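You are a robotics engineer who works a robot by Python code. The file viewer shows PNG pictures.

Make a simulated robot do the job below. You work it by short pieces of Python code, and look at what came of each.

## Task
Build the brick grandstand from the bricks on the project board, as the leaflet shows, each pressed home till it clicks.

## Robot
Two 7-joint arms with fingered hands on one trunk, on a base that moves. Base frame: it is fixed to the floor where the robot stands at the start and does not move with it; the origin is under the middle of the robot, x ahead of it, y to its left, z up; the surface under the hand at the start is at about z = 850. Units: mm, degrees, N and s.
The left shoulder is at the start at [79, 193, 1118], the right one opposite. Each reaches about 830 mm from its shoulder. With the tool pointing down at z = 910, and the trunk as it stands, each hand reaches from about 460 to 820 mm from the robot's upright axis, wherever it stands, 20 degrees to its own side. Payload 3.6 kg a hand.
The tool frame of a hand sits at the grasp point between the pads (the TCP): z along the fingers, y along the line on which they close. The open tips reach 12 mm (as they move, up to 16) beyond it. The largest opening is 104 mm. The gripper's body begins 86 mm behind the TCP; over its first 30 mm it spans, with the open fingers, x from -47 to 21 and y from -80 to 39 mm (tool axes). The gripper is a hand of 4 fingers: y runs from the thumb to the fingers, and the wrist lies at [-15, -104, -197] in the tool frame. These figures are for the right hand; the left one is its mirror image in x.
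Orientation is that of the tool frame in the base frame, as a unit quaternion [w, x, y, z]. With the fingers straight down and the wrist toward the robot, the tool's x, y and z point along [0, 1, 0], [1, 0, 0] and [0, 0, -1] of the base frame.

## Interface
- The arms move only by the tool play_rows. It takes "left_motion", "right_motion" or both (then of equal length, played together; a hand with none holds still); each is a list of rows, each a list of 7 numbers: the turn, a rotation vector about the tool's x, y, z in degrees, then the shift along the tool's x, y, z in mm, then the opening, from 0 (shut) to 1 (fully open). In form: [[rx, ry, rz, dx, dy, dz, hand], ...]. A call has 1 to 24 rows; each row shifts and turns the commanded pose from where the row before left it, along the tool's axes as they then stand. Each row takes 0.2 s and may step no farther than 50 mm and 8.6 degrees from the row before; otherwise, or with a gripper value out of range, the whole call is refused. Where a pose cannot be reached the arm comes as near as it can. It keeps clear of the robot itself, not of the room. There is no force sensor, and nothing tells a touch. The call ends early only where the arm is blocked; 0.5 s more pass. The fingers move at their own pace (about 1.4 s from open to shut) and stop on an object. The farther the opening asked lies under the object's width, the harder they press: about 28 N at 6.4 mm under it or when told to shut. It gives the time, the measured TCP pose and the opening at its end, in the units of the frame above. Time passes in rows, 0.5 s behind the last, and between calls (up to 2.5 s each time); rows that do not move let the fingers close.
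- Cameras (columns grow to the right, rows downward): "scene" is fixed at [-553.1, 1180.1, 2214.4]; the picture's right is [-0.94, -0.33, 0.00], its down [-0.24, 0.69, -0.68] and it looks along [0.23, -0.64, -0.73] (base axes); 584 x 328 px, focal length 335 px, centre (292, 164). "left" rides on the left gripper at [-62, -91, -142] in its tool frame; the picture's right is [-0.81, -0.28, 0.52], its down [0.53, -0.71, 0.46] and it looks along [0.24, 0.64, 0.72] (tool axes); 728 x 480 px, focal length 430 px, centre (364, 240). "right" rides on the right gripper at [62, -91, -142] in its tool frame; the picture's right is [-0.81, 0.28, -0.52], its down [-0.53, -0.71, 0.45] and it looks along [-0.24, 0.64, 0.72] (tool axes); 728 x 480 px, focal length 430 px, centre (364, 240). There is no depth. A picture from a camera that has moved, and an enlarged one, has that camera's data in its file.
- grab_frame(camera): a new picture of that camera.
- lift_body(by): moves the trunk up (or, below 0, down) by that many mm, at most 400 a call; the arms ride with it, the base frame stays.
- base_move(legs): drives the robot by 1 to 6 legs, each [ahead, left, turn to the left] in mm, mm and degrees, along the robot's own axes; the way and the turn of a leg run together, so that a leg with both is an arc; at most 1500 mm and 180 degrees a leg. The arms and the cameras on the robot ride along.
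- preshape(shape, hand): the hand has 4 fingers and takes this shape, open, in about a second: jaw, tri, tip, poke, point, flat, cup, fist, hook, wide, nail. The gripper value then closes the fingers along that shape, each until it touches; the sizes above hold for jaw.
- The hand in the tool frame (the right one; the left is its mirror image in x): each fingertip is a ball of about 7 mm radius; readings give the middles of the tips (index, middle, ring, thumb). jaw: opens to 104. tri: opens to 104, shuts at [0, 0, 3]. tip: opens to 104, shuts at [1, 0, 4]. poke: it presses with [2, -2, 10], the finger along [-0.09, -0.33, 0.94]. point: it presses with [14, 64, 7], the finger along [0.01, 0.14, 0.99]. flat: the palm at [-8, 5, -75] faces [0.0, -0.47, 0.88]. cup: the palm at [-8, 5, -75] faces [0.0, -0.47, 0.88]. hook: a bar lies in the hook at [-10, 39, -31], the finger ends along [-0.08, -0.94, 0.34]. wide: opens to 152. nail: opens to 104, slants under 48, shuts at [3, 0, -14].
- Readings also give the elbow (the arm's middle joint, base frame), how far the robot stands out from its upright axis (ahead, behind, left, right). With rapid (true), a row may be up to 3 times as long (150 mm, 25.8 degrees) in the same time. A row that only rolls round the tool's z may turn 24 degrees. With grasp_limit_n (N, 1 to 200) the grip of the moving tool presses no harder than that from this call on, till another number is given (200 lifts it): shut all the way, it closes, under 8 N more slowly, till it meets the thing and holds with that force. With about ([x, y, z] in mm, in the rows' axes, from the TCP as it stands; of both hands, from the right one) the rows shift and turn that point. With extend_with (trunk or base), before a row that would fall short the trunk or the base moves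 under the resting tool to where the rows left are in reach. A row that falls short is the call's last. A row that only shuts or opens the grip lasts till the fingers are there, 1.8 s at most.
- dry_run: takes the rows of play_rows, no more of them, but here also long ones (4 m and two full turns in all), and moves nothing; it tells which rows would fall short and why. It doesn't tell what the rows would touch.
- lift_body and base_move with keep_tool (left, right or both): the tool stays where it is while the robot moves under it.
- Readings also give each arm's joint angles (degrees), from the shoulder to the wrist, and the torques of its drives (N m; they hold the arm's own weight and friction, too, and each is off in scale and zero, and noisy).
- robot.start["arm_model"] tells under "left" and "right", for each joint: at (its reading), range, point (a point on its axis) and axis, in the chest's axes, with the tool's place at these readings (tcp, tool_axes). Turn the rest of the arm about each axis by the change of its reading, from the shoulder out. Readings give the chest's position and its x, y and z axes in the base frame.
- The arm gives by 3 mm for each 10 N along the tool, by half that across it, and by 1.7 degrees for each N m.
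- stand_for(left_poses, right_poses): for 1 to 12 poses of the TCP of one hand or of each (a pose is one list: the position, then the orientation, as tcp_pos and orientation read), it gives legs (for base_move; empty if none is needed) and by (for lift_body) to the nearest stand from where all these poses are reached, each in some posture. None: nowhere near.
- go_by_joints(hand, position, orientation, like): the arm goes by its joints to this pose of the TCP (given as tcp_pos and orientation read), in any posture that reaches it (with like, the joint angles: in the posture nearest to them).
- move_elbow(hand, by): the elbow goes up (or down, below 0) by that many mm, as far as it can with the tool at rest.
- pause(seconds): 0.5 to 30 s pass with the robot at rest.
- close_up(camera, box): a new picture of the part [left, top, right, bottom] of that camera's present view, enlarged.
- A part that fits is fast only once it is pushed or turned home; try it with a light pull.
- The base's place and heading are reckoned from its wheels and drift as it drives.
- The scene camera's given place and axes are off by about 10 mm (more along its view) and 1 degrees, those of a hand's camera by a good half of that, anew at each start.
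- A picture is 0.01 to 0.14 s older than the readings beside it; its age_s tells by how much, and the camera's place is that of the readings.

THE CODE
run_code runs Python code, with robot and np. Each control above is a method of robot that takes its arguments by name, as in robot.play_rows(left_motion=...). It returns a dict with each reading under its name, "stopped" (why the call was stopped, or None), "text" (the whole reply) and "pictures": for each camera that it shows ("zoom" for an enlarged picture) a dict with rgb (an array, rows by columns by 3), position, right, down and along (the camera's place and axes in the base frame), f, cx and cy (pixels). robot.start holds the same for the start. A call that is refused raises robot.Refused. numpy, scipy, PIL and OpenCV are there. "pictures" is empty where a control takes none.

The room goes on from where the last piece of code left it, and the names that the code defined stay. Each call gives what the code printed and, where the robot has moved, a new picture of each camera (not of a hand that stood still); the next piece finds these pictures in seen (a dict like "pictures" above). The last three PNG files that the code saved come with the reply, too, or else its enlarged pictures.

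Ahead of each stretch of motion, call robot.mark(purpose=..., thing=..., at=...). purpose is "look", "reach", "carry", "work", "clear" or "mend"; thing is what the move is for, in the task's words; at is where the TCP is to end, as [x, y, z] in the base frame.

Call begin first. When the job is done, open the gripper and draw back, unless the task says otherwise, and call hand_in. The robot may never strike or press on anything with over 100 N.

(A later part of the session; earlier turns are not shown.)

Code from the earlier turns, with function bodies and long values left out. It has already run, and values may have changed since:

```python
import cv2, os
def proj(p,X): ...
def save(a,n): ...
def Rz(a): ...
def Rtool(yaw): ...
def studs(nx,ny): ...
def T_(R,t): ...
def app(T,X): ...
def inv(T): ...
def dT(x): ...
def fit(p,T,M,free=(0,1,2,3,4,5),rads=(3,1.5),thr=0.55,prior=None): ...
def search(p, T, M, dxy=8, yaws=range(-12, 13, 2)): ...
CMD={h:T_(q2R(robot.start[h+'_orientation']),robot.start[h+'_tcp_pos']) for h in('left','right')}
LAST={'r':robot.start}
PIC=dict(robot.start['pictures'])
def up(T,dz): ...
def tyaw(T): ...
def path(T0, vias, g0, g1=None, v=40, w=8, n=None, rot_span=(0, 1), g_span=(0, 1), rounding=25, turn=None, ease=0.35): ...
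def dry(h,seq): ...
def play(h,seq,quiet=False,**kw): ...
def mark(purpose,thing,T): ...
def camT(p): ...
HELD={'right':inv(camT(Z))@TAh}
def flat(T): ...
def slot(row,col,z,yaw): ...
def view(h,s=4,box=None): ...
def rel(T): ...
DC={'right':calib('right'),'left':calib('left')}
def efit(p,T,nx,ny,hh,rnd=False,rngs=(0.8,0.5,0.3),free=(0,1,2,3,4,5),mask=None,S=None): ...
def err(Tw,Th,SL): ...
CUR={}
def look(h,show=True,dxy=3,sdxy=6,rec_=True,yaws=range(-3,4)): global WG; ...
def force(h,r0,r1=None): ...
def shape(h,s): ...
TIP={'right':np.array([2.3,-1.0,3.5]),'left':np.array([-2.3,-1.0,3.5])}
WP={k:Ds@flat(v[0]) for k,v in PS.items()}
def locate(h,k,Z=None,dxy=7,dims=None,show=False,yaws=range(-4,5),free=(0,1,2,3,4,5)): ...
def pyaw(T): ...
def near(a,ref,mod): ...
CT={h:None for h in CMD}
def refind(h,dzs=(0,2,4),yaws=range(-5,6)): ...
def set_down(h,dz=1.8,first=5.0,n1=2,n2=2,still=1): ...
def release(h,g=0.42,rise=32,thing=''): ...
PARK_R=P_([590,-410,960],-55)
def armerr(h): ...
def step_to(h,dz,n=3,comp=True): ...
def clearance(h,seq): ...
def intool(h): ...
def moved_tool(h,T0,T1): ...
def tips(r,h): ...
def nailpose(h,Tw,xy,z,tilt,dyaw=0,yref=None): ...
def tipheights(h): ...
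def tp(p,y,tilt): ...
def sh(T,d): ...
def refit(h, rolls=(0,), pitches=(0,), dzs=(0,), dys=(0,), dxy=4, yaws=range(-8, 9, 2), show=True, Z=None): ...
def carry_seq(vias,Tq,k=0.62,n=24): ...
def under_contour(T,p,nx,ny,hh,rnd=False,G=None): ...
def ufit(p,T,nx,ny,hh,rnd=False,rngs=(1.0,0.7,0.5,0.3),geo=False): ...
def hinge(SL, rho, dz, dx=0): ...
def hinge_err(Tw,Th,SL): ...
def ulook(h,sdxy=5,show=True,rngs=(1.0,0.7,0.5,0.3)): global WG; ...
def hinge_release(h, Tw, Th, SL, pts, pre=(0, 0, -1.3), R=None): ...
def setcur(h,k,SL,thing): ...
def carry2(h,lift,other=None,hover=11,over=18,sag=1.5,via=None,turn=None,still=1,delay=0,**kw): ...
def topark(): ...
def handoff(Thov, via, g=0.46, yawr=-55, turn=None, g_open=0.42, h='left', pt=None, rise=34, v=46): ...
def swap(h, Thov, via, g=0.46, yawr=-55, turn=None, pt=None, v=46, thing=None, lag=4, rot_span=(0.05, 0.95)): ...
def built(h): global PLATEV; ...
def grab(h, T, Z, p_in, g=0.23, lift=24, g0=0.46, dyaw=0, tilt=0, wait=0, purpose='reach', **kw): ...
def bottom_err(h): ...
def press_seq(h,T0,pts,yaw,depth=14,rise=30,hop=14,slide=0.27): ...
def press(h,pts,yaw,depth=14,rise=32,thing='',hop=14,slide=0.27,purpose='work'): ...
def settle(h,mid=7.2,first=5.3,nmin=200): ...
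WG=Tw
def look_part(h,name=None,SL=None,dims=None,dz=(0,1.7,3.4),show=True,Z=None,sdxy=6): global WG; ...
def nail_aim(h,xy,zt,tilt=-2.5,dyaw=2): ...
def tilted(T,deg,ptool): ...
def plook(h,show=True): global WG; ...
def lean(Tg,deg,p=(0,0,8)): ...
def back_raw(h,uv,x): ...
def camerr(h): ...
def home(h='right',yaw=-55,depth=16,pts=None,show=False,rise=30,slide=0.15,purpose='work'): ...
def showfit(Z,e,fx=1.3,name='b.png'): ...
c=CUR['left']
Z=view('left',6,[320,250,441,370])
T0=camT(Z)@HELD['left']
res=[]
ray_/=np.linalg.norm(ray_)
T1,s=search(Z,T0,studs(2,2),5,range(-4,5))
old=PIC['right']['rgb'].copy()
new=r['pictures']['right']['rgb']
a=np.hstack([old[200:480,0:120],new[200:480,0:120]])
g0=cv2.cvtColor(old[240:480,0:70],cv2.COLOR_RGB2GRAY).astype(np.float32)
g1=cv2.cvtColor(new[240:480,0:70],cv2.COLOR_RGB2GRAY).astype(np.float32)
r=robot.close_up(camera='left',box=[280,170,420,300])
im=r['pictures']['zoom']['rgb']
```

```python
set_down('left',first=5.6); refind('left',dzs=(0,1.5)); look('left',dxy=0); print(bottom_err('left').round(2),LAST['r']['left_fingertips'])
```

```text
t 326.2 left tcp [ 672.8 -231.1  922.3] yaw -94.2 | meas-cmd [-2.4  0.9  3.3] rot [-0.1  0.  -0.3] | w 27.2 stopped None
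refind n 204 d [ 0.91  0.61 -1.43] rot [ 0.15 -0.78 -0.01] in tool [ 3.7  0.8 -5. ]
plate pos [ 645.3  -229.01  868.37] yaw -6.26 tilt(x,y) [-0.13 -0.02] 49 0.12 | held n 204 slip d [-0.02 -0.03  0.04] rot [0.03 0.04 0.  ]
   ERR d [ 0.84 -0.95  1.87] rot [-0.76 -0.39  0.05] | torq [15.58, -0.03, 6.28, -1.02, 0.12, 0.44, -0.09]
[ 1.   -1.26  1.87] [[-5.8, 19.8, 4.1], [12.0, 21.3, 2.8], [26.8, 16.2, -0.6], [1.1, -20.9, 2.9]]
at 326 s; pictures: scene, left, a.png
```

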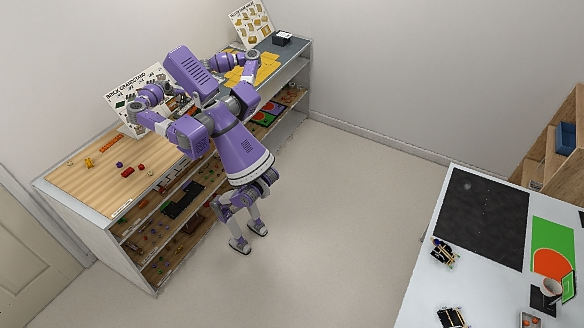

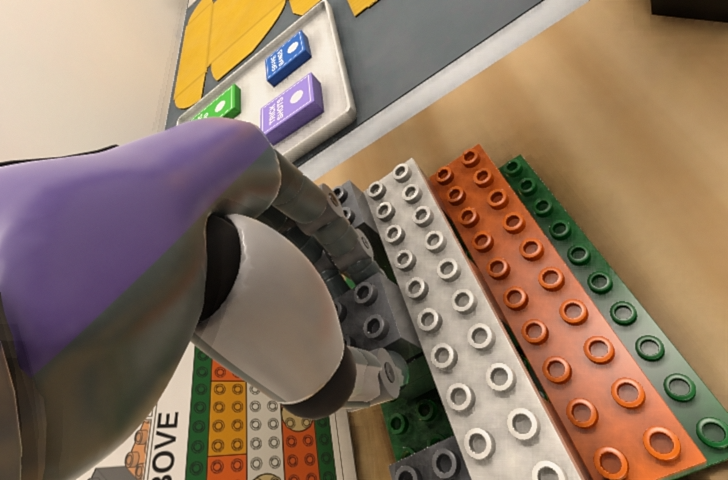

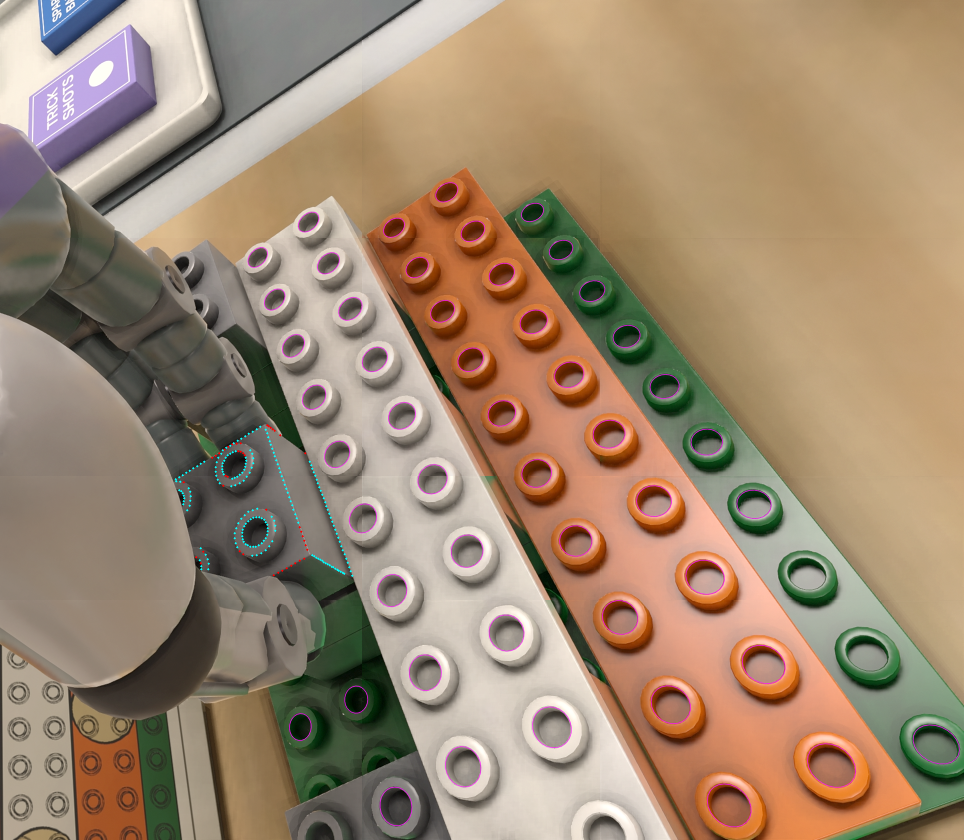

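```python
c=CUR['left']; Z=c['Z']
def at_height(h,z=3.4):
    c=CUR[h]; T,e=efit(c['Z'],WG@up(c['SL'],z),c['nx'],c['ny'],c['h'],c.get('rnd',False),rngs=(1.2,0.8,0.45,0.3),free=(0,1,3,4,5))
    E=err(WG,T,c['SL']); b=app(E,[0,0,-c['h']-4])+[0,0,c['h']+4]; print('at',z,'n',e['n'],rel(E),'bottom',b.round(2)); return b
for z in (3.4,4.0): b=at_height('left',z)
print(WP['G'][:3,3],pyaw(WP['G']))
```

```text
at 3.4 n 191 d [0.1  0.04 3.4 ] rot [-0.1  -0.91  0.33] bottom [ 0.47 -0.    3.4 ]
at 4.0 n 176 d [-0.18  0.42  4.  ] rot [ 0.12 -1.12  0.45] bottom [0.27 0.47 4.  ]
[615.60977144 -74.99670442 881.1       ] -38.699999999999996
at 326 s; pictures: none, as the robot has not moved
```

```python
CURH=dict(CUR['left'])
T0=CMD['left']; R=Rtool(-38.7); Th=T_(R,np.array([615.6,-75.0,915.0])-R@np.array([2,0,0.]))
g=0.39
seq=[(T0,g)]+path(T0,[up(T0,30)],g,v=20)
T1=seq[-1][0]
seq=seq[:-1]+path(seq[-2][0],[up(T0,36)[:3,3],[625,-95,950],Th],g,0.46,v=38,rounding=22,rot_span=(0.1,0.95),g_span=(0.3,0.8))
print(len(seq),clearance('left',seq),dry('left',seq)['text'][:200])
print([ (s[0][:3,3].round(0).tolist(),round(tyaw(s[0]))) for s in seq])
```

```text
11 leaflet 47 wall 235 every row is in reach
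left fingertips at the last pose, as now bent (base frame): [[624.0, -93.0, 913.0], [635.0, -80.0, 914.0], [642.0, -64.0, 917.0], [597.0, -61.0, 914.0]]
[([675.0, -232.0, 919.0], -94), ([675.0, -232.0, 934.0], -94), ([675.0, -231.0, 949.0], -93), ([667.0, -209.0, 954.0], -86), ([658.0, -185.0, 953.0], -79), ([649.0, -160.0, 952.0], -72), ([640.0, -136.0, 952.0], -64), ([631.0, -112.0, 950.0], -57), ([622.0, -91.0, 940.0], -50), ([617.0, -81.0, 924.0], -43), ([614.0, -77.0, 915.0], -39)]
at 326 s; pictures: scene
```

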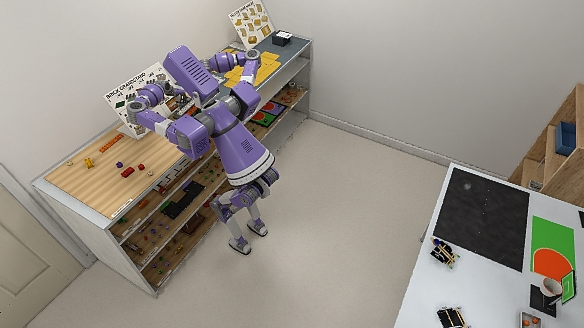

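```python
mark('clear','grey 2x2 brick',up(T0,30)); 
mark('reach','grey 2x2 brick',Th); r=play('left',seq)
setcur('left','G',slot(5.5,0.5,57.6,-90),'grey 2x2 brick')
T,e,Z=locate('left','G',show=True)
```

```text
t 329.8 left tcp [611.  -73.9 918.4] yaw -38.8 | meas-cmd [-3.3  2.7  3.4] rot [ 0.1  0.  -0.1] | w 46.9 stopped None
G pos [617.6  -75.95 881.42] yaw -38.04 tilt(x,y) [ 0.29 -0.12] studs 4 edges 358 moved [ 2.  -1.   0.3]
at 330 s; pictures: scene, left, b.png
```

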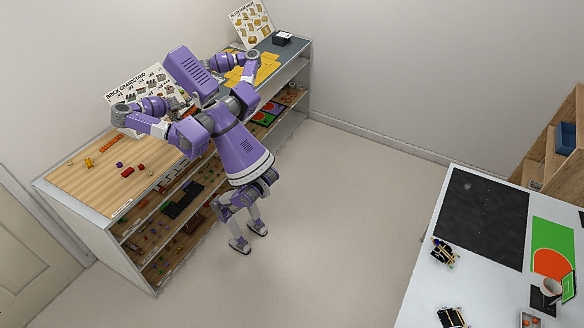

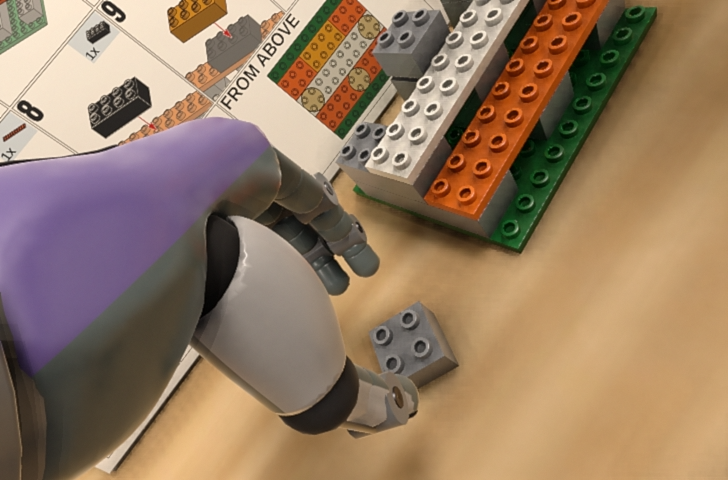

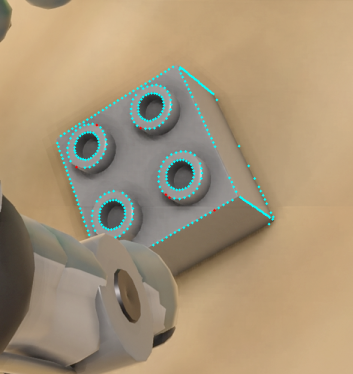

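```python
Th=grab('left',T,Z,[2,0,-11.5],g=0.235,wait=1,grasp_limit_n=10)
```

```text
t 332.4 left tcp [616.9 -79.  869.7] yaw -38.3 | meas-cmd [-0.8 -0.5  3.2] rot [-0.2 -0.2 -0.4] | w 33.2 stopped None
t 333.5 w 29.4 idx [-6.1, 23.1, 5.0] th [0.2, -19.4, 3.7] ring z 0.3
held n 221 in tool [ 3.2  1.4 -9.7] rot [ 0.1  1.1 -0.9] [[-6.1, 23.1, 5.0], [10.7, 23.5, 2.4], [27.0, 17.3, 0.3], [0.2, -19.4, 3.7]]
at 333 s; pictures: scene, left, a.png
```

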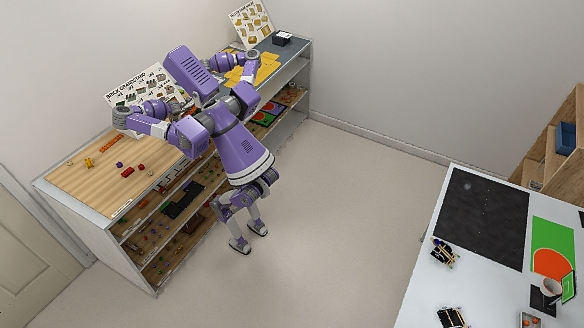

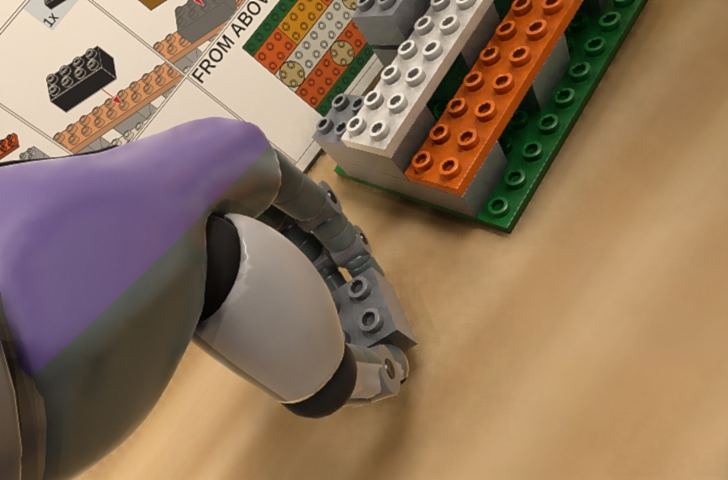

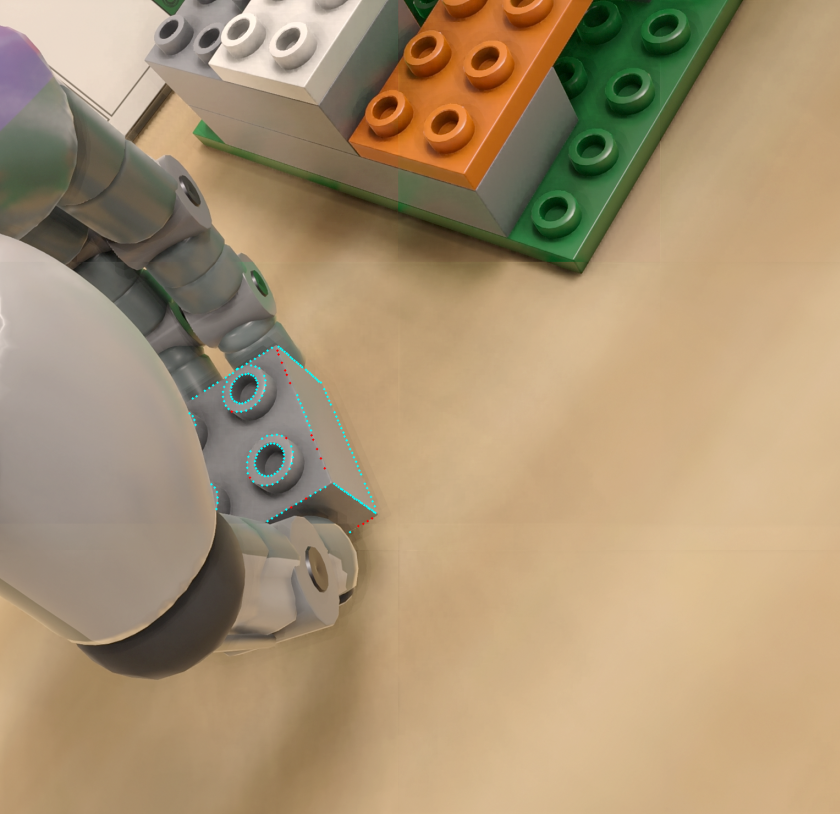

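```python
r=carry2('left',50,w=8.4,v=36,rounding=25,rot_span=(0.05,0.85))
if r is not None:
    refind('left'); look('left',dxy=0); print(bottom_err('left').round(2),LAST['r']['left_fingertips'])
```

```text
11 rows, goal [ 680.9 -167.   916.2] yaw -97.2 leaflet 59 wall 226
t 335.9 left tcp [ 677.9 -165.6  930.3] yaw -97.3 | meas-cmd [-3.   1.4  1.6] rot [ 0.   0.1 -0.2] | w 29.1 stopped None
refind n 220 d [-0.17  0.18 -0.27] rot [-0.76  0.09 -0.03] in tool [ 3.4  1.2 -9.5]
plate pos [ 645.72 -229.66  867.12] yaw -6.28 tilt(x,y) [-0.15  0.01] 53 0.1 | held n 217 slip d [-0.  0.  0.] rot [-0.02 -0.02 -0.  ]
   ERR d [-1.46 -0.21 15.04] rot [ 0.16  1.   -0.2 ] | torq [16.64, -0.09, 6.94, -0.72, 0.2, 0.71, 0.0]
[-1.87 -0.15 15.04] [[-5.9, 22.5, 4.4], [10.6, 22.6, 3.4], [27.8, 17.0, 1.0], [0.2, -19.4, 3.7]]
at 336 s; pictures: scene, left, a.png
```

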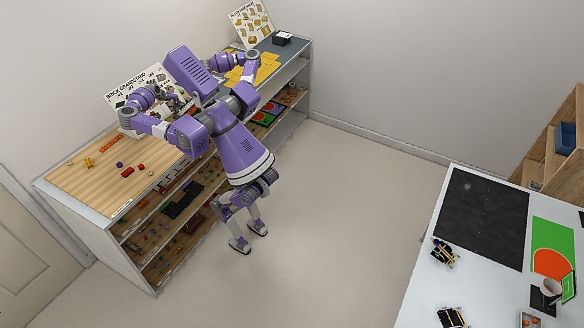

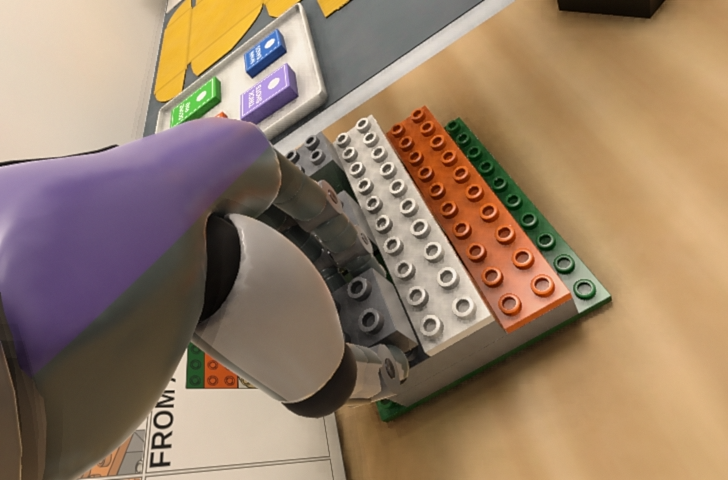

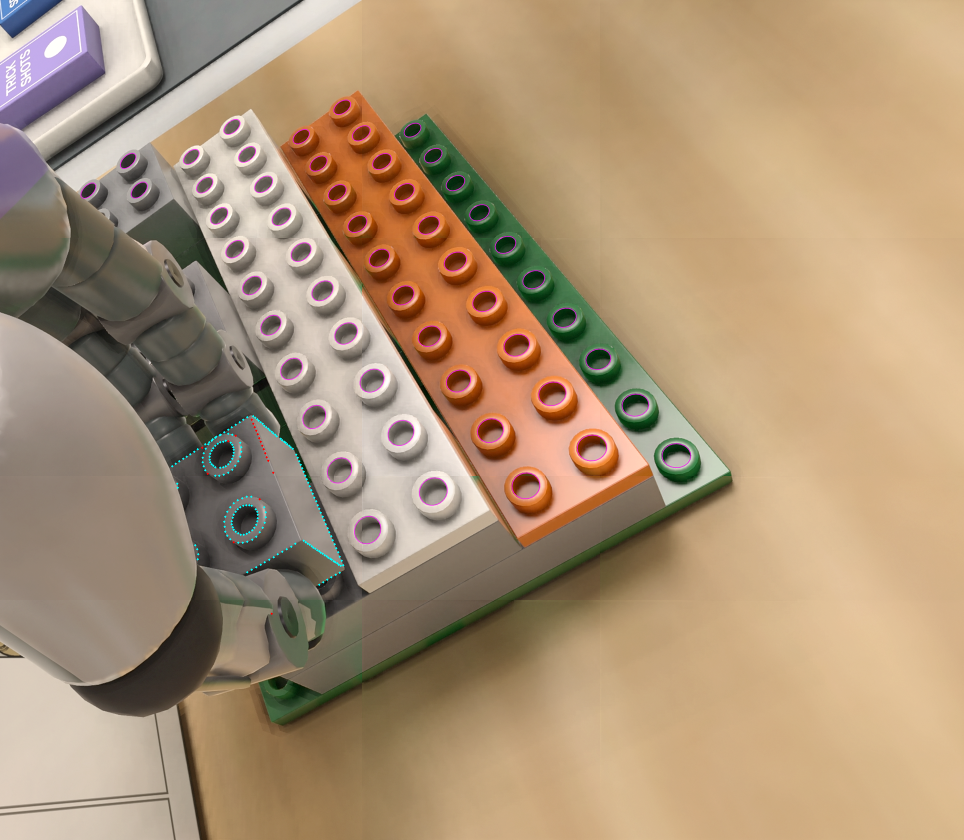

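```python
def settle2(h,mid=7.8,first=6.4,nmin=160):
    step_to(h,mid,comp=False); look(h,dxy=0,show=False)
    if CUR[h]['e']['n']<nmin: refind(h); look(h,dxy=0,show=False)
    b=bottom_err(h); print(b.round(2))
    if CUR[h]['e']['n']<nmin or np.abs(b[:2]).max()>3: return False
    set_down(h,first=first); look(h,dxy=0,show=True); print(bottom_err(h).round(2)); b=at_height(h,3.4); at_height(h,4.0)
    return np.abs(b[:2]).max()<0.5
print(settle2('left'))
```

```text
arm err [-2.2  0.3  1.6] k 0
t 336.9 left tcp [ 679.5 -165.9  924.2] yaw -97.3 | meas-cmd [-3.   1.2  2.8] rot [ 0.2 -0.1 -0.4] | w 29.1 stopped None
plate pos [ 645.65 -228.05  868.64] yaw -6.27 tilt(x,y) [-0.03 -0.06] 53 0.09 | held n 216 slip d [ 0.02  0.   -0.01] rot [ 0.02 -0.    0.  ]
   ERR d [ 0.71 -0.39  8.73] rot [ 0.1  -0.25 -0.16] | torq [15.5, -0.22, 6.95, -1.32, 0.23, 0.53, -0.06]
[ 0.81 -0.35  8.73]
t 338.0 left tcp [ 679.  -165.4  918.8] yaw -97.2 | meas-cmd [-2.8  1.2  4.3] rot [ 0.   0.3 -0.4] | w 30.4 stopped None
plate pos [ 646.59 -228.64  868.84] yaw -6.57 tilt(x,y) [-0.22 -0.04] 53 0.1 | held n 190 slip d [ 0.21 -0.1   0.97] rot [1.57 1.21 0.07]
   ERR d [-0.21 -0.22  3.43] rot [ 1.07 -1.37  0.22] | torq [14.56, -0.03, 5.5, -0.55, 0.07, 0.36, -0.05]
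[0.34 0.21 3.44]
at 3.4 n 191 d [-0.2  -0.24  3.4 ] rot [ 1.06 -1.36  0.21] bottom [0.35 0.19 3.41]
at 4.0 n 177 d [-0.43  0.16  4.  ] rot [ 1.28 -1.55  0.29] bottom [0.19 0.68 4.01]
True
at 338 s; pictures: scene, left, _.png, a.png
```

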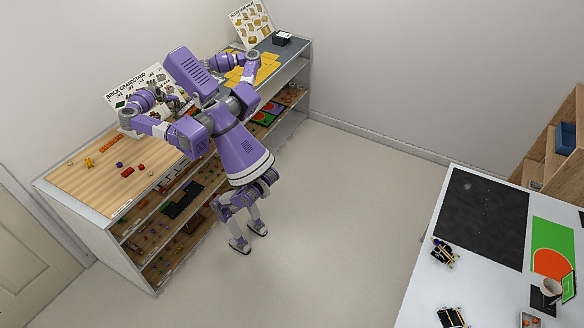

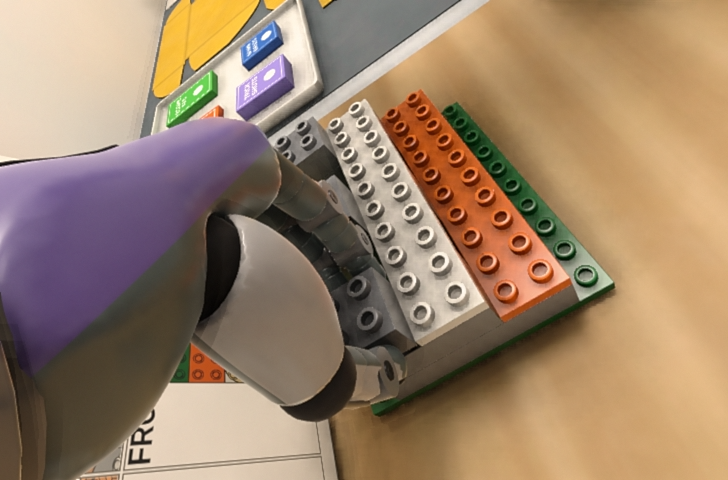

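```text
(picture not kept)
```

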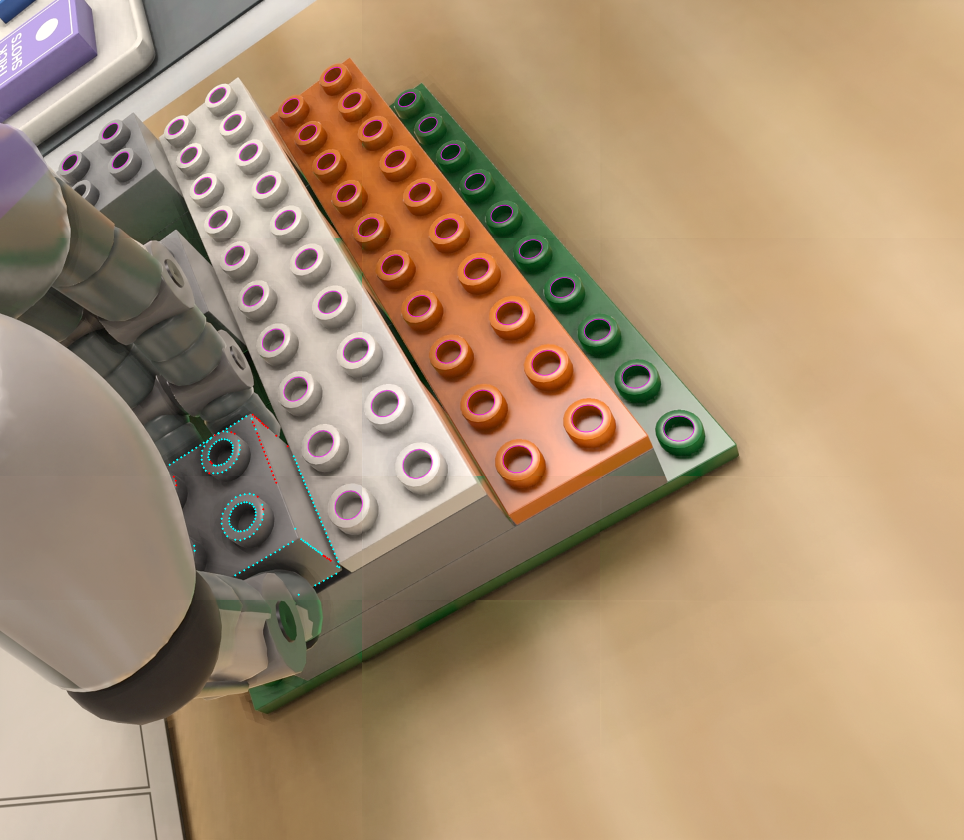

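```python
print(WP['O2'][:3,3],pyaw(WP['O2']),TIP,PARK_R[:3,3])
```

```text
[931.37396494 162.79863873 869.02449933] -8.894397239255175 {'right': array([2. , 4. , 3.5]), 'left': array([-2. ,  4. ,  3.5])} [ 590. -410.  960.]
at 338 s; pictures: none, as the robot has not moved
```

```python
CURG=dict(CUR['left'])
release('left',g=0.39,thing='grey 2x2 brick')
R=Rtool(-7); Thov=T_(R,np.array([931.4,162.8,912.0])-R@np.array([-1.8,-4,0.]))
r=swap('left',Thov,[[690,10,960],[830,190,950]],thing='orange 2x10 plate',lag=5,yawr=-50,pt=CURH['SL'][:3,3])
if r is not None:
    CUR['right']=dict(CURH); Z=view('right',4,[0,60,520,480])
    look_part('right',Z=Z,show=False); CUR['right']=dict(CURG); look_part('right',Z=Z,show=True)
```

```text
14 14 leaflet 39 wall 53 | leaflet 70 wall 246
t 343.2 left tcp [935.2 164.2 912.1] yaw -7.0 | meas-cmd [-0.4  0.1  0.1] rot [-0.1  0.2  0. ] | w 46.8 stopped None
t 343.2 right tcp [ 676.  -231.3  963.4] yaw -49.9 | meas-cmd [ 1.7 -0.8  1.1] rot [0.3 0.1 0.1] | w 0.0 stopped None
plate pos [ 644.77 -226.49  868.34] yaw -6.49 tilt(x,y) [-0.22  0.01] 25 0.12 | part n 327  ERR d [-0.1   0.59  4.24] rot [-0.63  0.15 -0.23]
plate pos [ 644.77 -226.49  868.34] yaw -6.49 tilt(x,y) [-0.22  0.01] 25 0.12 | part n 360  ERR d [-0.3  -0.1   3.87] rot [ 0.67 -0.41 -0.11]
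at 343 s; pictures: scene, right, left, _.png, a.png
```

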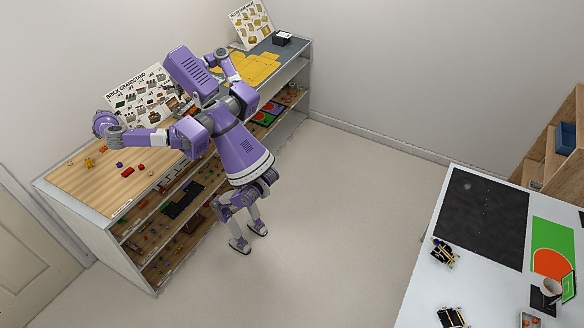

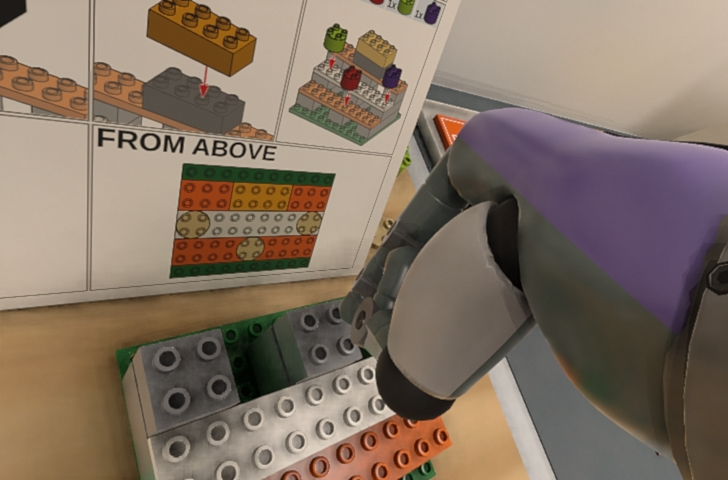

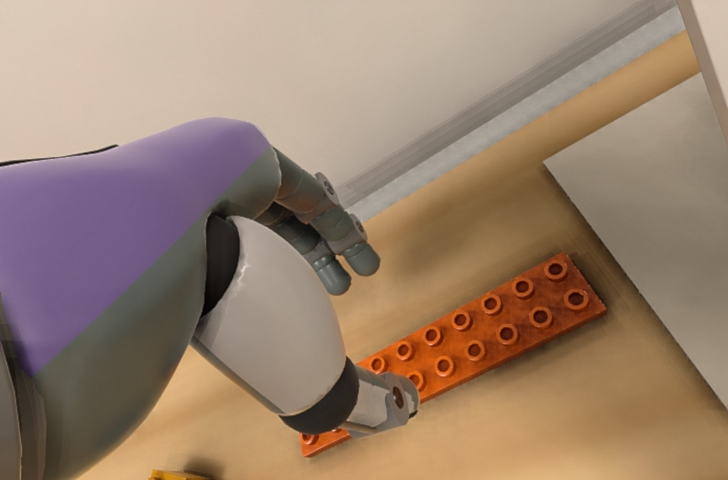

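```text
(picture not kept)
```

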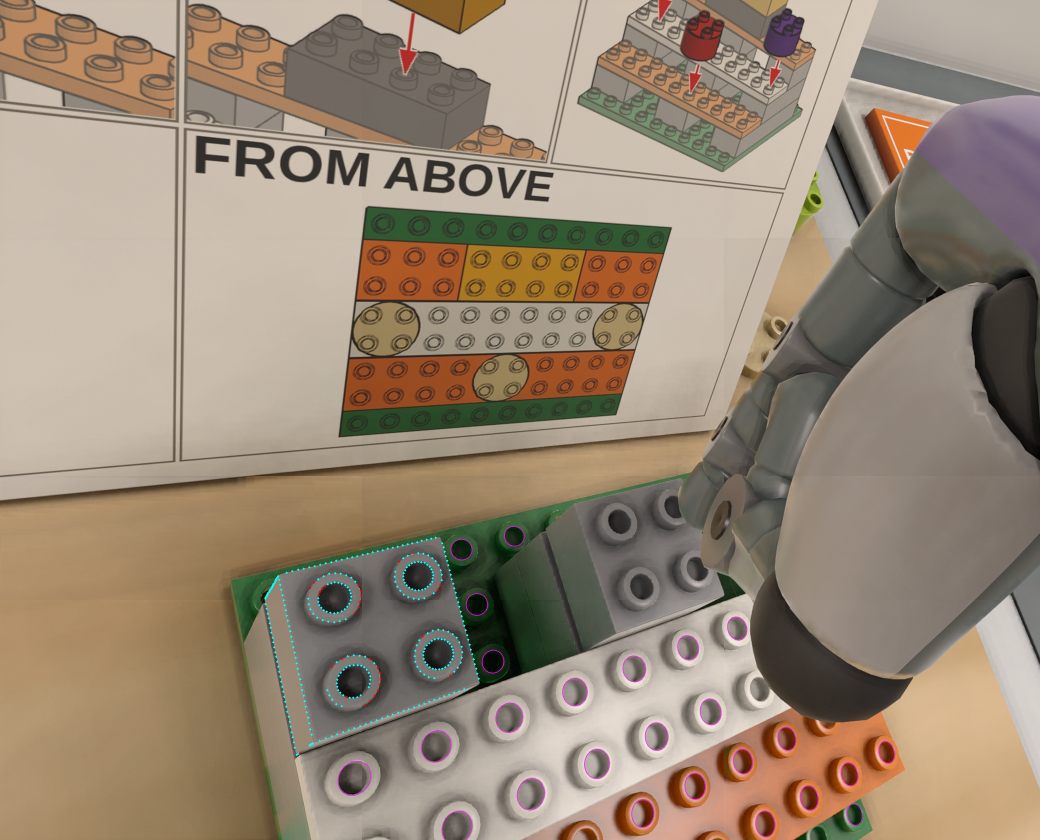

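```python
CUR['right']=dict(CURH)
h='right'; e=camerr(h)-0.35*armerr(h); print(e.round(1),armerr(h).round(1))
ok=home('right',yaw=-50,depth=16,slide=0.1,show=True)
```

```text
[0.2 0.7 0.8] [ 1.2 -0.1  1.2]
t 345.3 right tcp [ 674.8 -232.9  932.1] yaw -50.0 | meas-cmd [ 1.5 -2.6 16.7] rot [ 0.1 -0.9 -0. ] | w 0.0 stopped None
F [-2.1 -6.4 29. ] [3.3, -4.5, 2.5]
plate pos [ 642.54 -226.78  867.49] yaw -6.65 tilt(x,y) [-0.02  0.01] 27 0.12 | part n 355  ERR d [-0.07  0.68  0.99] rot [ 0.14  0.52 -0.24]
NOT seated
at 346 s; pictures: scene, right, a.png
```

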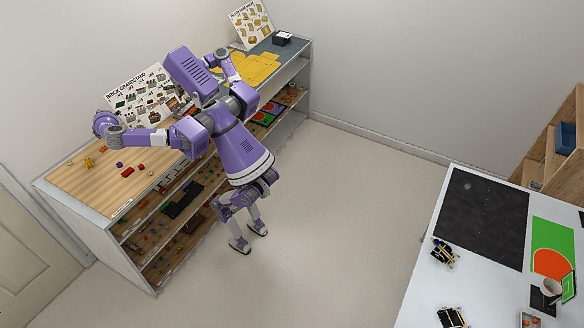

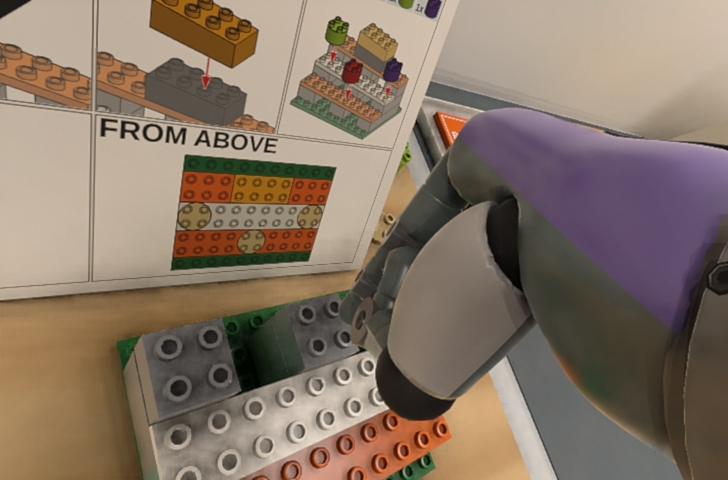

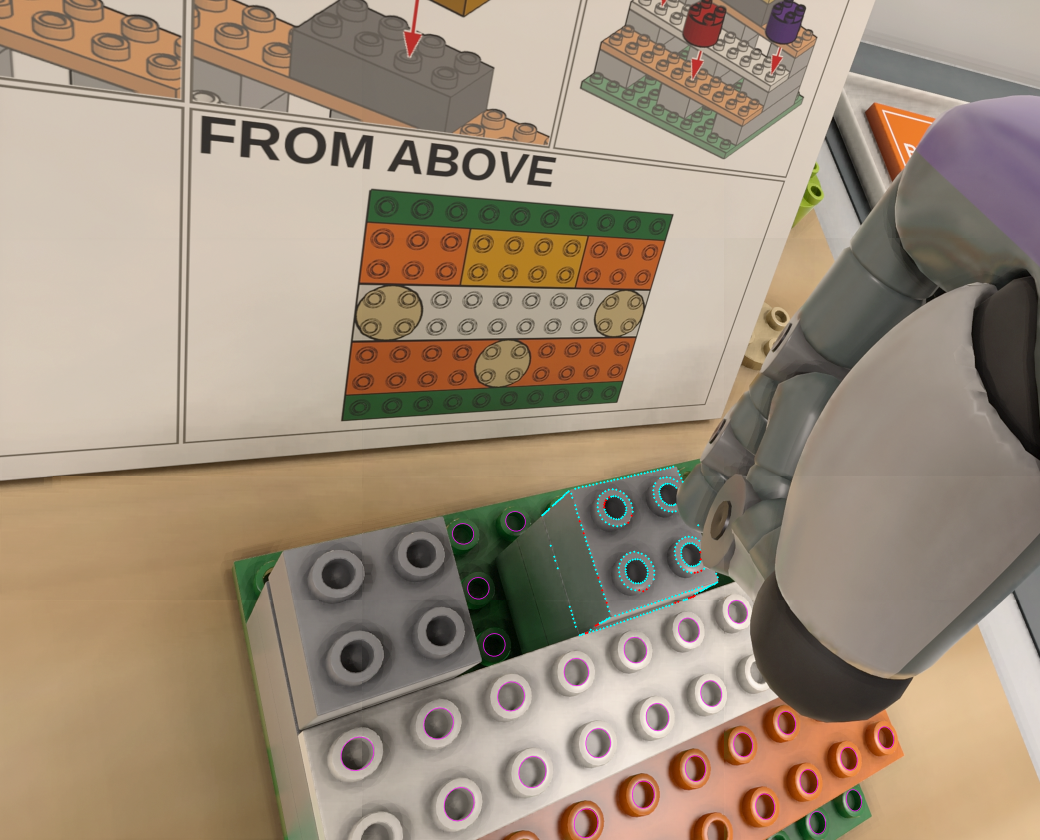

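```python
def seam(h,box=None,name='b.png'):
    c=CUR[h]; Z=c['Z']; out=[]
    for d in (0,0.6,1.2):
        T,e=efit(Z,WG@up(c['SL'],d),c['nx'],c['ny'],c['h'],c.get('rnd',False),rngs=(0.6,0.45,0.3),free=(2,3,4)); out.append((e['n'],rel(err(WG,T,c['SL']))))
    print(out)
    p=dict(PIC[h]); C=camT(p)@DC[h]; p['position']=C[:3,3]; p['right'],p['down'],p['along']=C[:3,:3].T
    uv=proj(p,app(WG@c['SL'],np.array([[0,0,-c['h']*0.7]])))[0]
    box=box or [int(np.clip(uv[0]-70,0,728-140)),int(np.clip(uv[1]-46,0,480-92))]; box=box[:2]+[box[0]+140,box[1]+92]
    im=robot.close_up(camera=h,box=box)['pictures']['zoom']['rgb']; save(cv2.resize(np.clip(255*(im/255.)**0.65,0,255).astype(np.uint8),None,fx=1.3,fy=1.3,interpolation=cv2.INTER_CUBIC),name)
seam('right')
```

```text
[(235, 'd [ 0.    0.   -0.03] rot [-0.16  0.41 -0.  ]'), (234, 'd [-0.   -0.   -0.03] rot [-0.18  0.42  0.  ]'), (231, 'd [-0.    0.   -0.01] rot [-0.15  0.42  0.  ]')]
at 346 s; pictures: b.png
```

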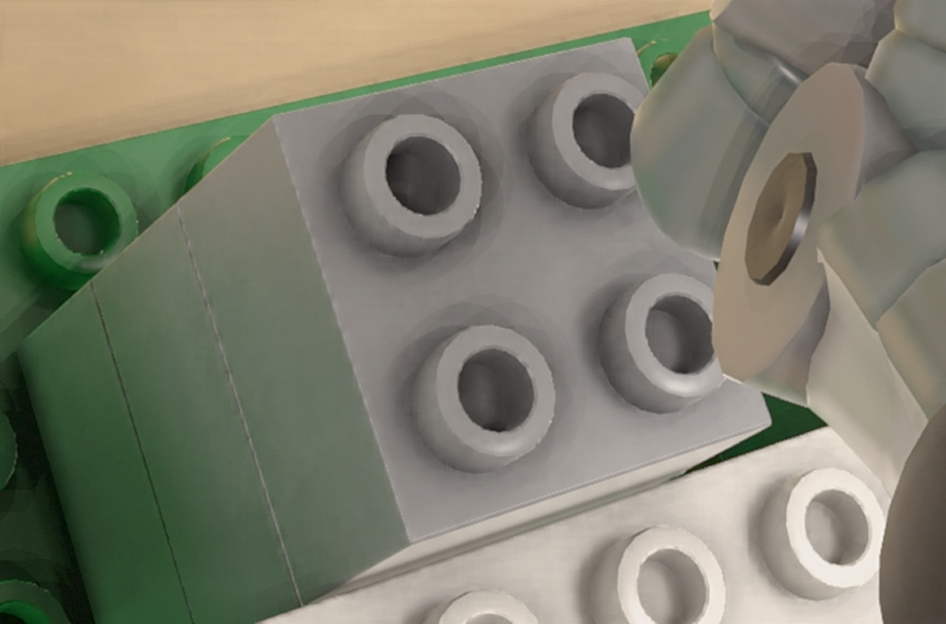

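```python
def crop(Zz,Tw_,X,w=170):
    uv=proj(Zz,app(Tw_,np.array([X],float)))[0].astype(int); im=Zz['rgb'][uv[1]-w:uv[1]+w,uv[0]-w:uv[0]+w]
    return cv2.resize(np.clip(255*(im/255.)**0.6,0,255).astype(np.uint8),None,fx=1.8,fy=1.8,interpolation=cv2.INTER_CUBIC)
a=crop(Z,WG,[32,16,25]); b=crop(CUR['right']['Z'],WG,[32,16,25]); save(np.hstack([a,b]),'b.png')
```

```text
at 346 s; pictures: b.png
```

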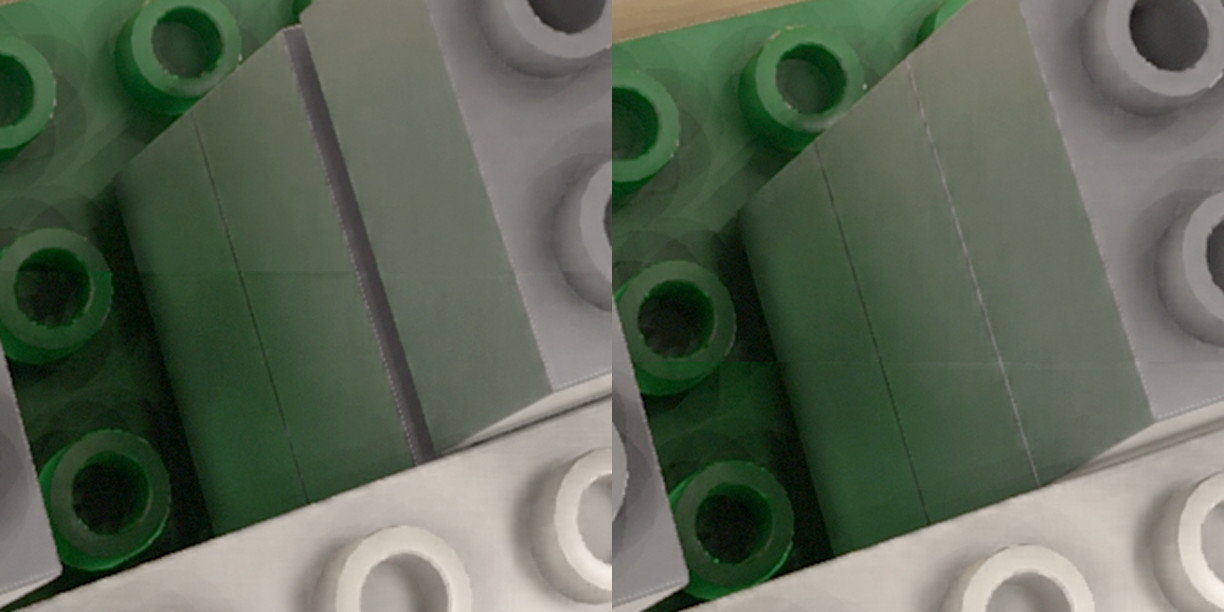

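```python
built('right'); CUR['right']=dict(CURG)
ok=home('right',yaw=-50,depth=16,slide=0.1,show=False); seam('right')
```

```text
t 349.1 right tcp [ 683.  -167.4  931.3] yaw -50.0 | meas-cmd [ 2.1 -0.4 14.8] rot [ 0.2 -0.8 -0. ] | w 0.0 stopped None
F [-2.7 -4.4 26.5] [2.8, -3.7, 1.5]
plate pos [ 644.   -226.52  868.36] yaw -6.61 tilt(x,y) [-0.08  0.  ] 24 0.09 | part n 346  ERR d [-0.12  0.85  1.14] rot [ 0.12  0.49 -0.2 ]
NOT seated
[(229, 'd [-0.   -0.   -0.18] rot [-0.04  0.51  0.  ]'), (229, 'd [-0.    0.   -0.18] rot [0.01 0.51 0.  ]'), (227, 'd [-0.01  0.02 -0.02] rot [0.57 0.56 0.01]')]
at 350 s; pictures: scene, right, _.png, b.png
```

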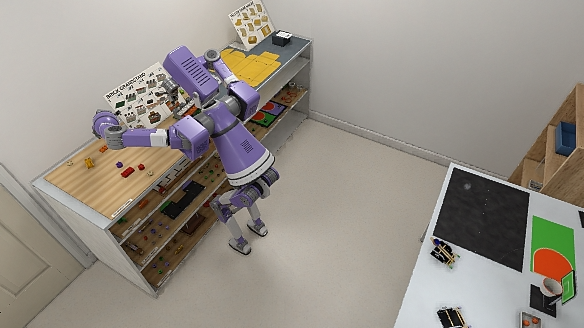

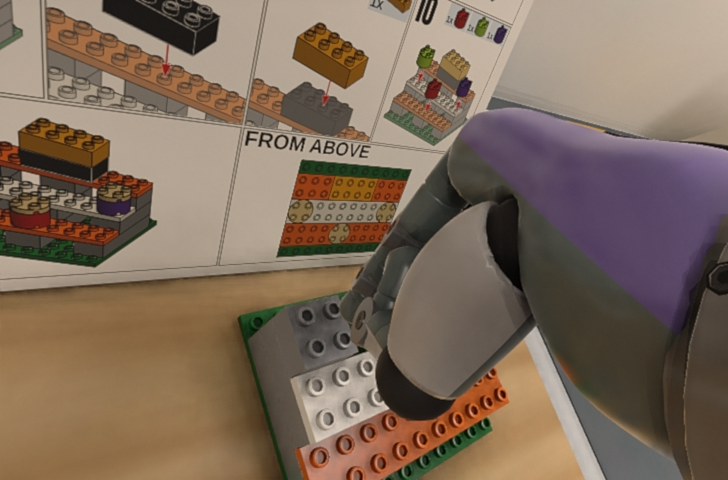

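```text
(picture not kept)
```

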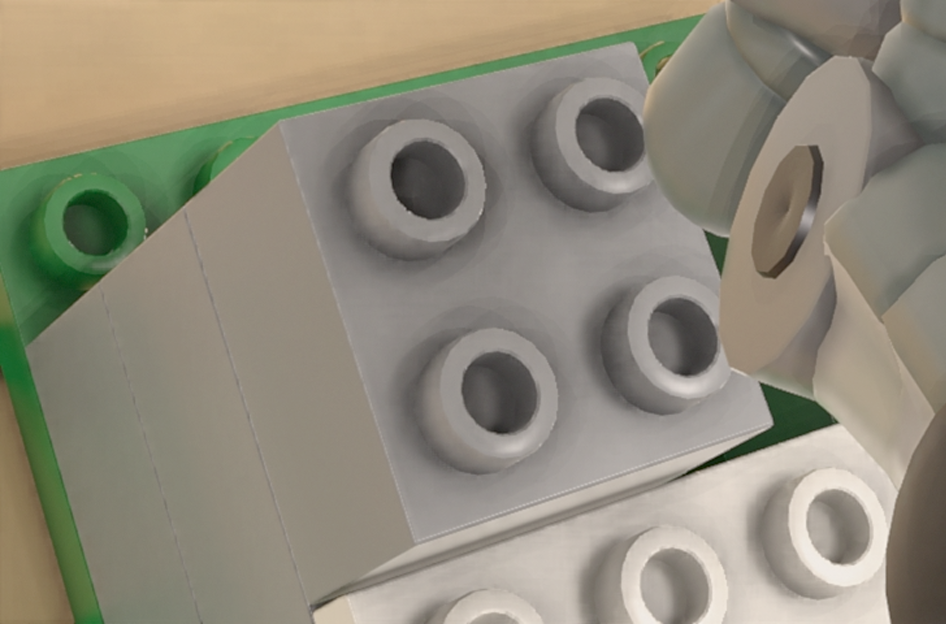

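```python
built('right'); h='left'
setcur(h,'O2',slot(5.5,4.5,64.0,0),'orange 2x10 plate')
T,e,Z=locate(h,'O2',show=True); Tl=flat(T); Tl=T_(Rz(near(pyaw(Tl),-7,180)),Tl[:3,3]); HELD[h]=inv(camT(Z))@Tl
print(intool(h)[:3,3].round(1),armerr(h).round(1))
for zt in (-9.5,-19):
    Ta=nail_aim(h,[-1.8,-4],zt); print(Ta[:3,3].round(1),tyaw(Ta),clearance(h,[(Ta,0)]))
```

```text
O2 pos [929.4  162.52 868.37] yaw -8.94 tilt(x,y) [0.2  0.19] studs 12 edges 980 moved [-2.  -0.3 -0.7]
[-1.6 -6.3 44.8] [-1.  -0.9  0.5]
[933.7 164.5 857.9] -6.825638562435118 leaflet 30 wall 57
[934.1 164.5 848.4] -6.825638562435118 leaflet 26 wall 57
at 350 s; pictures: b.png
```

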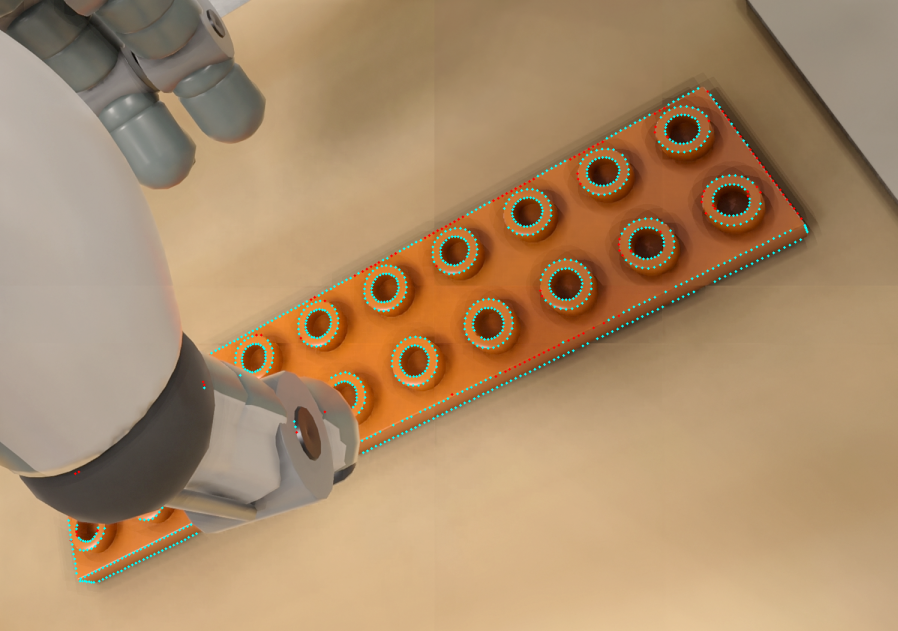

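```python
Ta=nail_aim(h,[-1.8,-4],-9.5); mark('reach','orange 2x10 plate',nail_aim(h,[-1.8,-4],-19))
shape(h,'nail'); T0=CMD[h]
seq=path(T0,[up(Ta,20)[:3,3],Ta],1.0,0.42,n=7,g_span=(0,0.7),rot_span=(0,0.6),rounding=8)+[(Ta,0.42)]
t=dry(h,seq)['text']; print(t[:60])
if t.startswith('every'):
    r=play(h,seq,grasp_limit_n=200); moved_tool(h,T0,Ta); print(tips(r,h),r['left_joint torques']); R0=r; refit(h)
```

```text
nail 96.9 [[0.3, 57.3, 3.7], [8.1, -3.8, -45.2], [26.0, -6.9, -51.4], [-0.3, -58.9, 1.0]] None
every row is in reach
left fingertips at the last pose, as n
t 353.1 left tcp [930.9 163.1 859. ] yaw -7.1 | meas-cmd [-2.8 -1.4  1.1] rot [-0.  -0.1 -0.2] | w 42.5 stopped None
t 353.1 w 42.5 idx [-0.6, 27.8, -13.9] th [-1.1, -29.8, -13.6] ring z -55.2 [15.71, -2.23, 6.2, -1.29, -0.27, 0.39, -0.01]
n 839 [930.8 161.6 868.6] yaw -8.9 roll(near up) 0.1 pitch(left up) -0.1 in tool [-0.5 -3.4 -9.2]
tips in part frame: idx [31.   0.9  6.1] thumb [-26.5  -1.5   3.2]
at 353 s; pictures: scene, left, a.png
```

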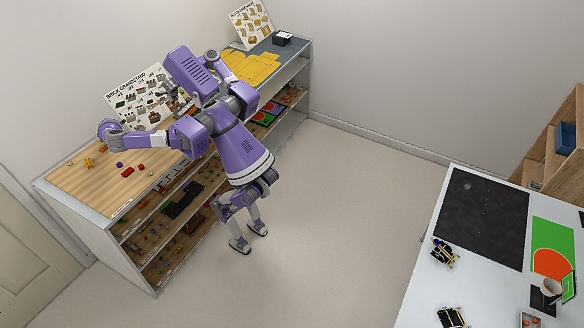

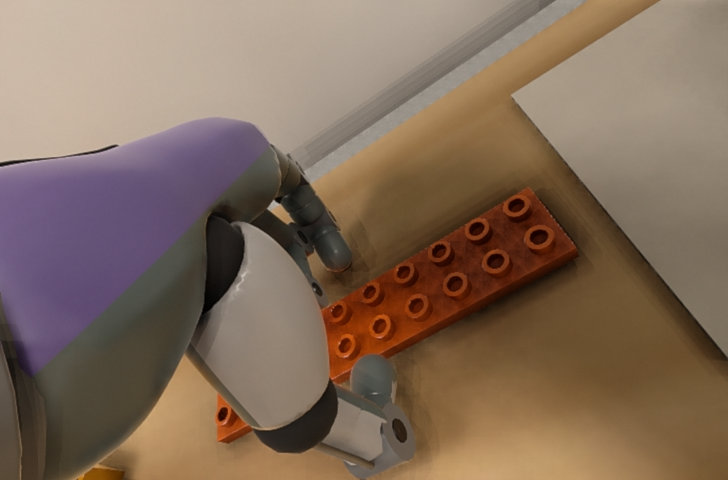

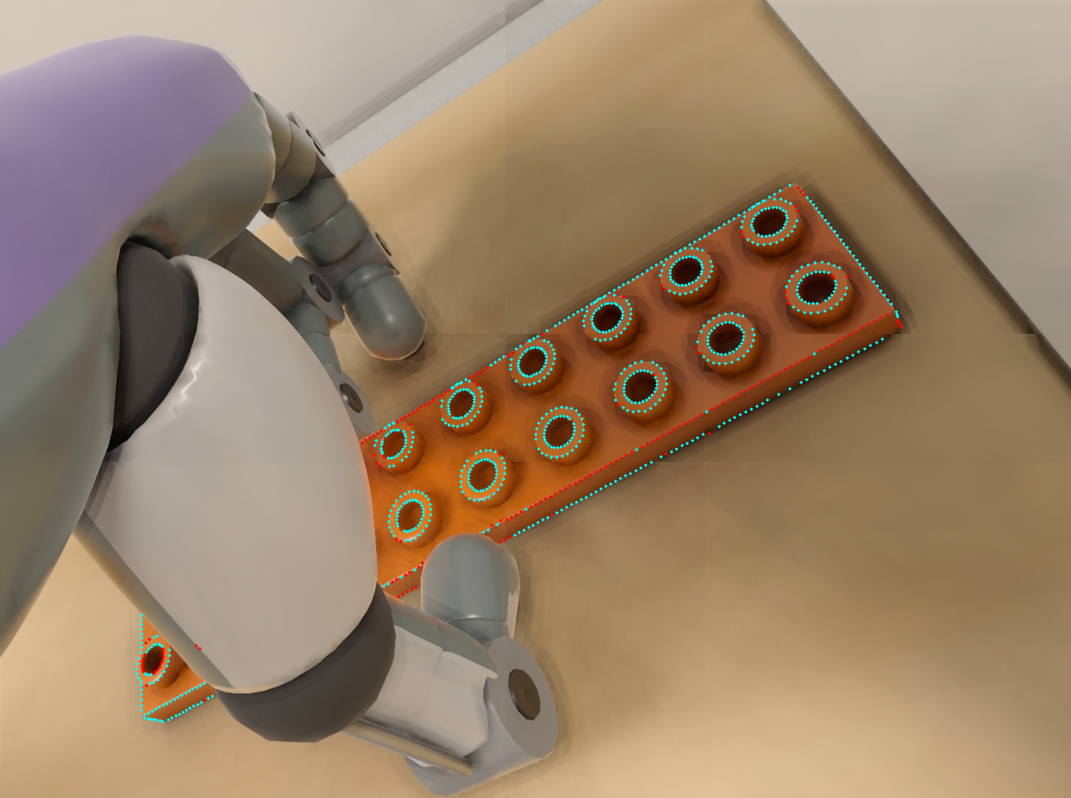

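```python
T0=CMD[h]; Tg=nail_aim(h,[-1.8,-4],-19)
r=play(h,path(T0,[Tg],0.42,n=3)+[(Tg,0.42)],quiet=True); print(tips(r,h),force(h,R0).round(1))
r=play(h,[(Tg,0.0)],grasp_limit_n=4,quiet=True); print(tips(r,h),force(h,R0).round(1))
HELD[h]=inv(CT[h]@DC[h])@sh(up(inv(T0)@T0,0),np.zeros(3))@T_(intool(h)[:3,:3],intool(h)[:3,3]+[-1.3,-0.6,-5])
refit(h,rolls=(0,8,-8),dzs=(0,2))
```

```text
t 354.1 w 43.0 idx [-1.0, 28.5, -14.0] th [-1.1, -30.2, -14.7] ring z -55.2 [-1.3 -0.9  4.3]
t 355.6 w 26.4 idx [-2.6, 19.2, -14.1] th [-1.5, -22.6, -15.4] ring z -59.7 [-2.6  0.4  4.9]
n 816 [932.8 161.  867.7] yaw -9.0 roll(near up) -0.1 pitch(left up) -0.0 in tool [ -2.4  -1.5 -14.8]
tips in part frame: idx [20.7  0.4  0.2] thumb [-21.1   0.2  -0.3]
at 356 s; pictures: scene, left, a.png
```

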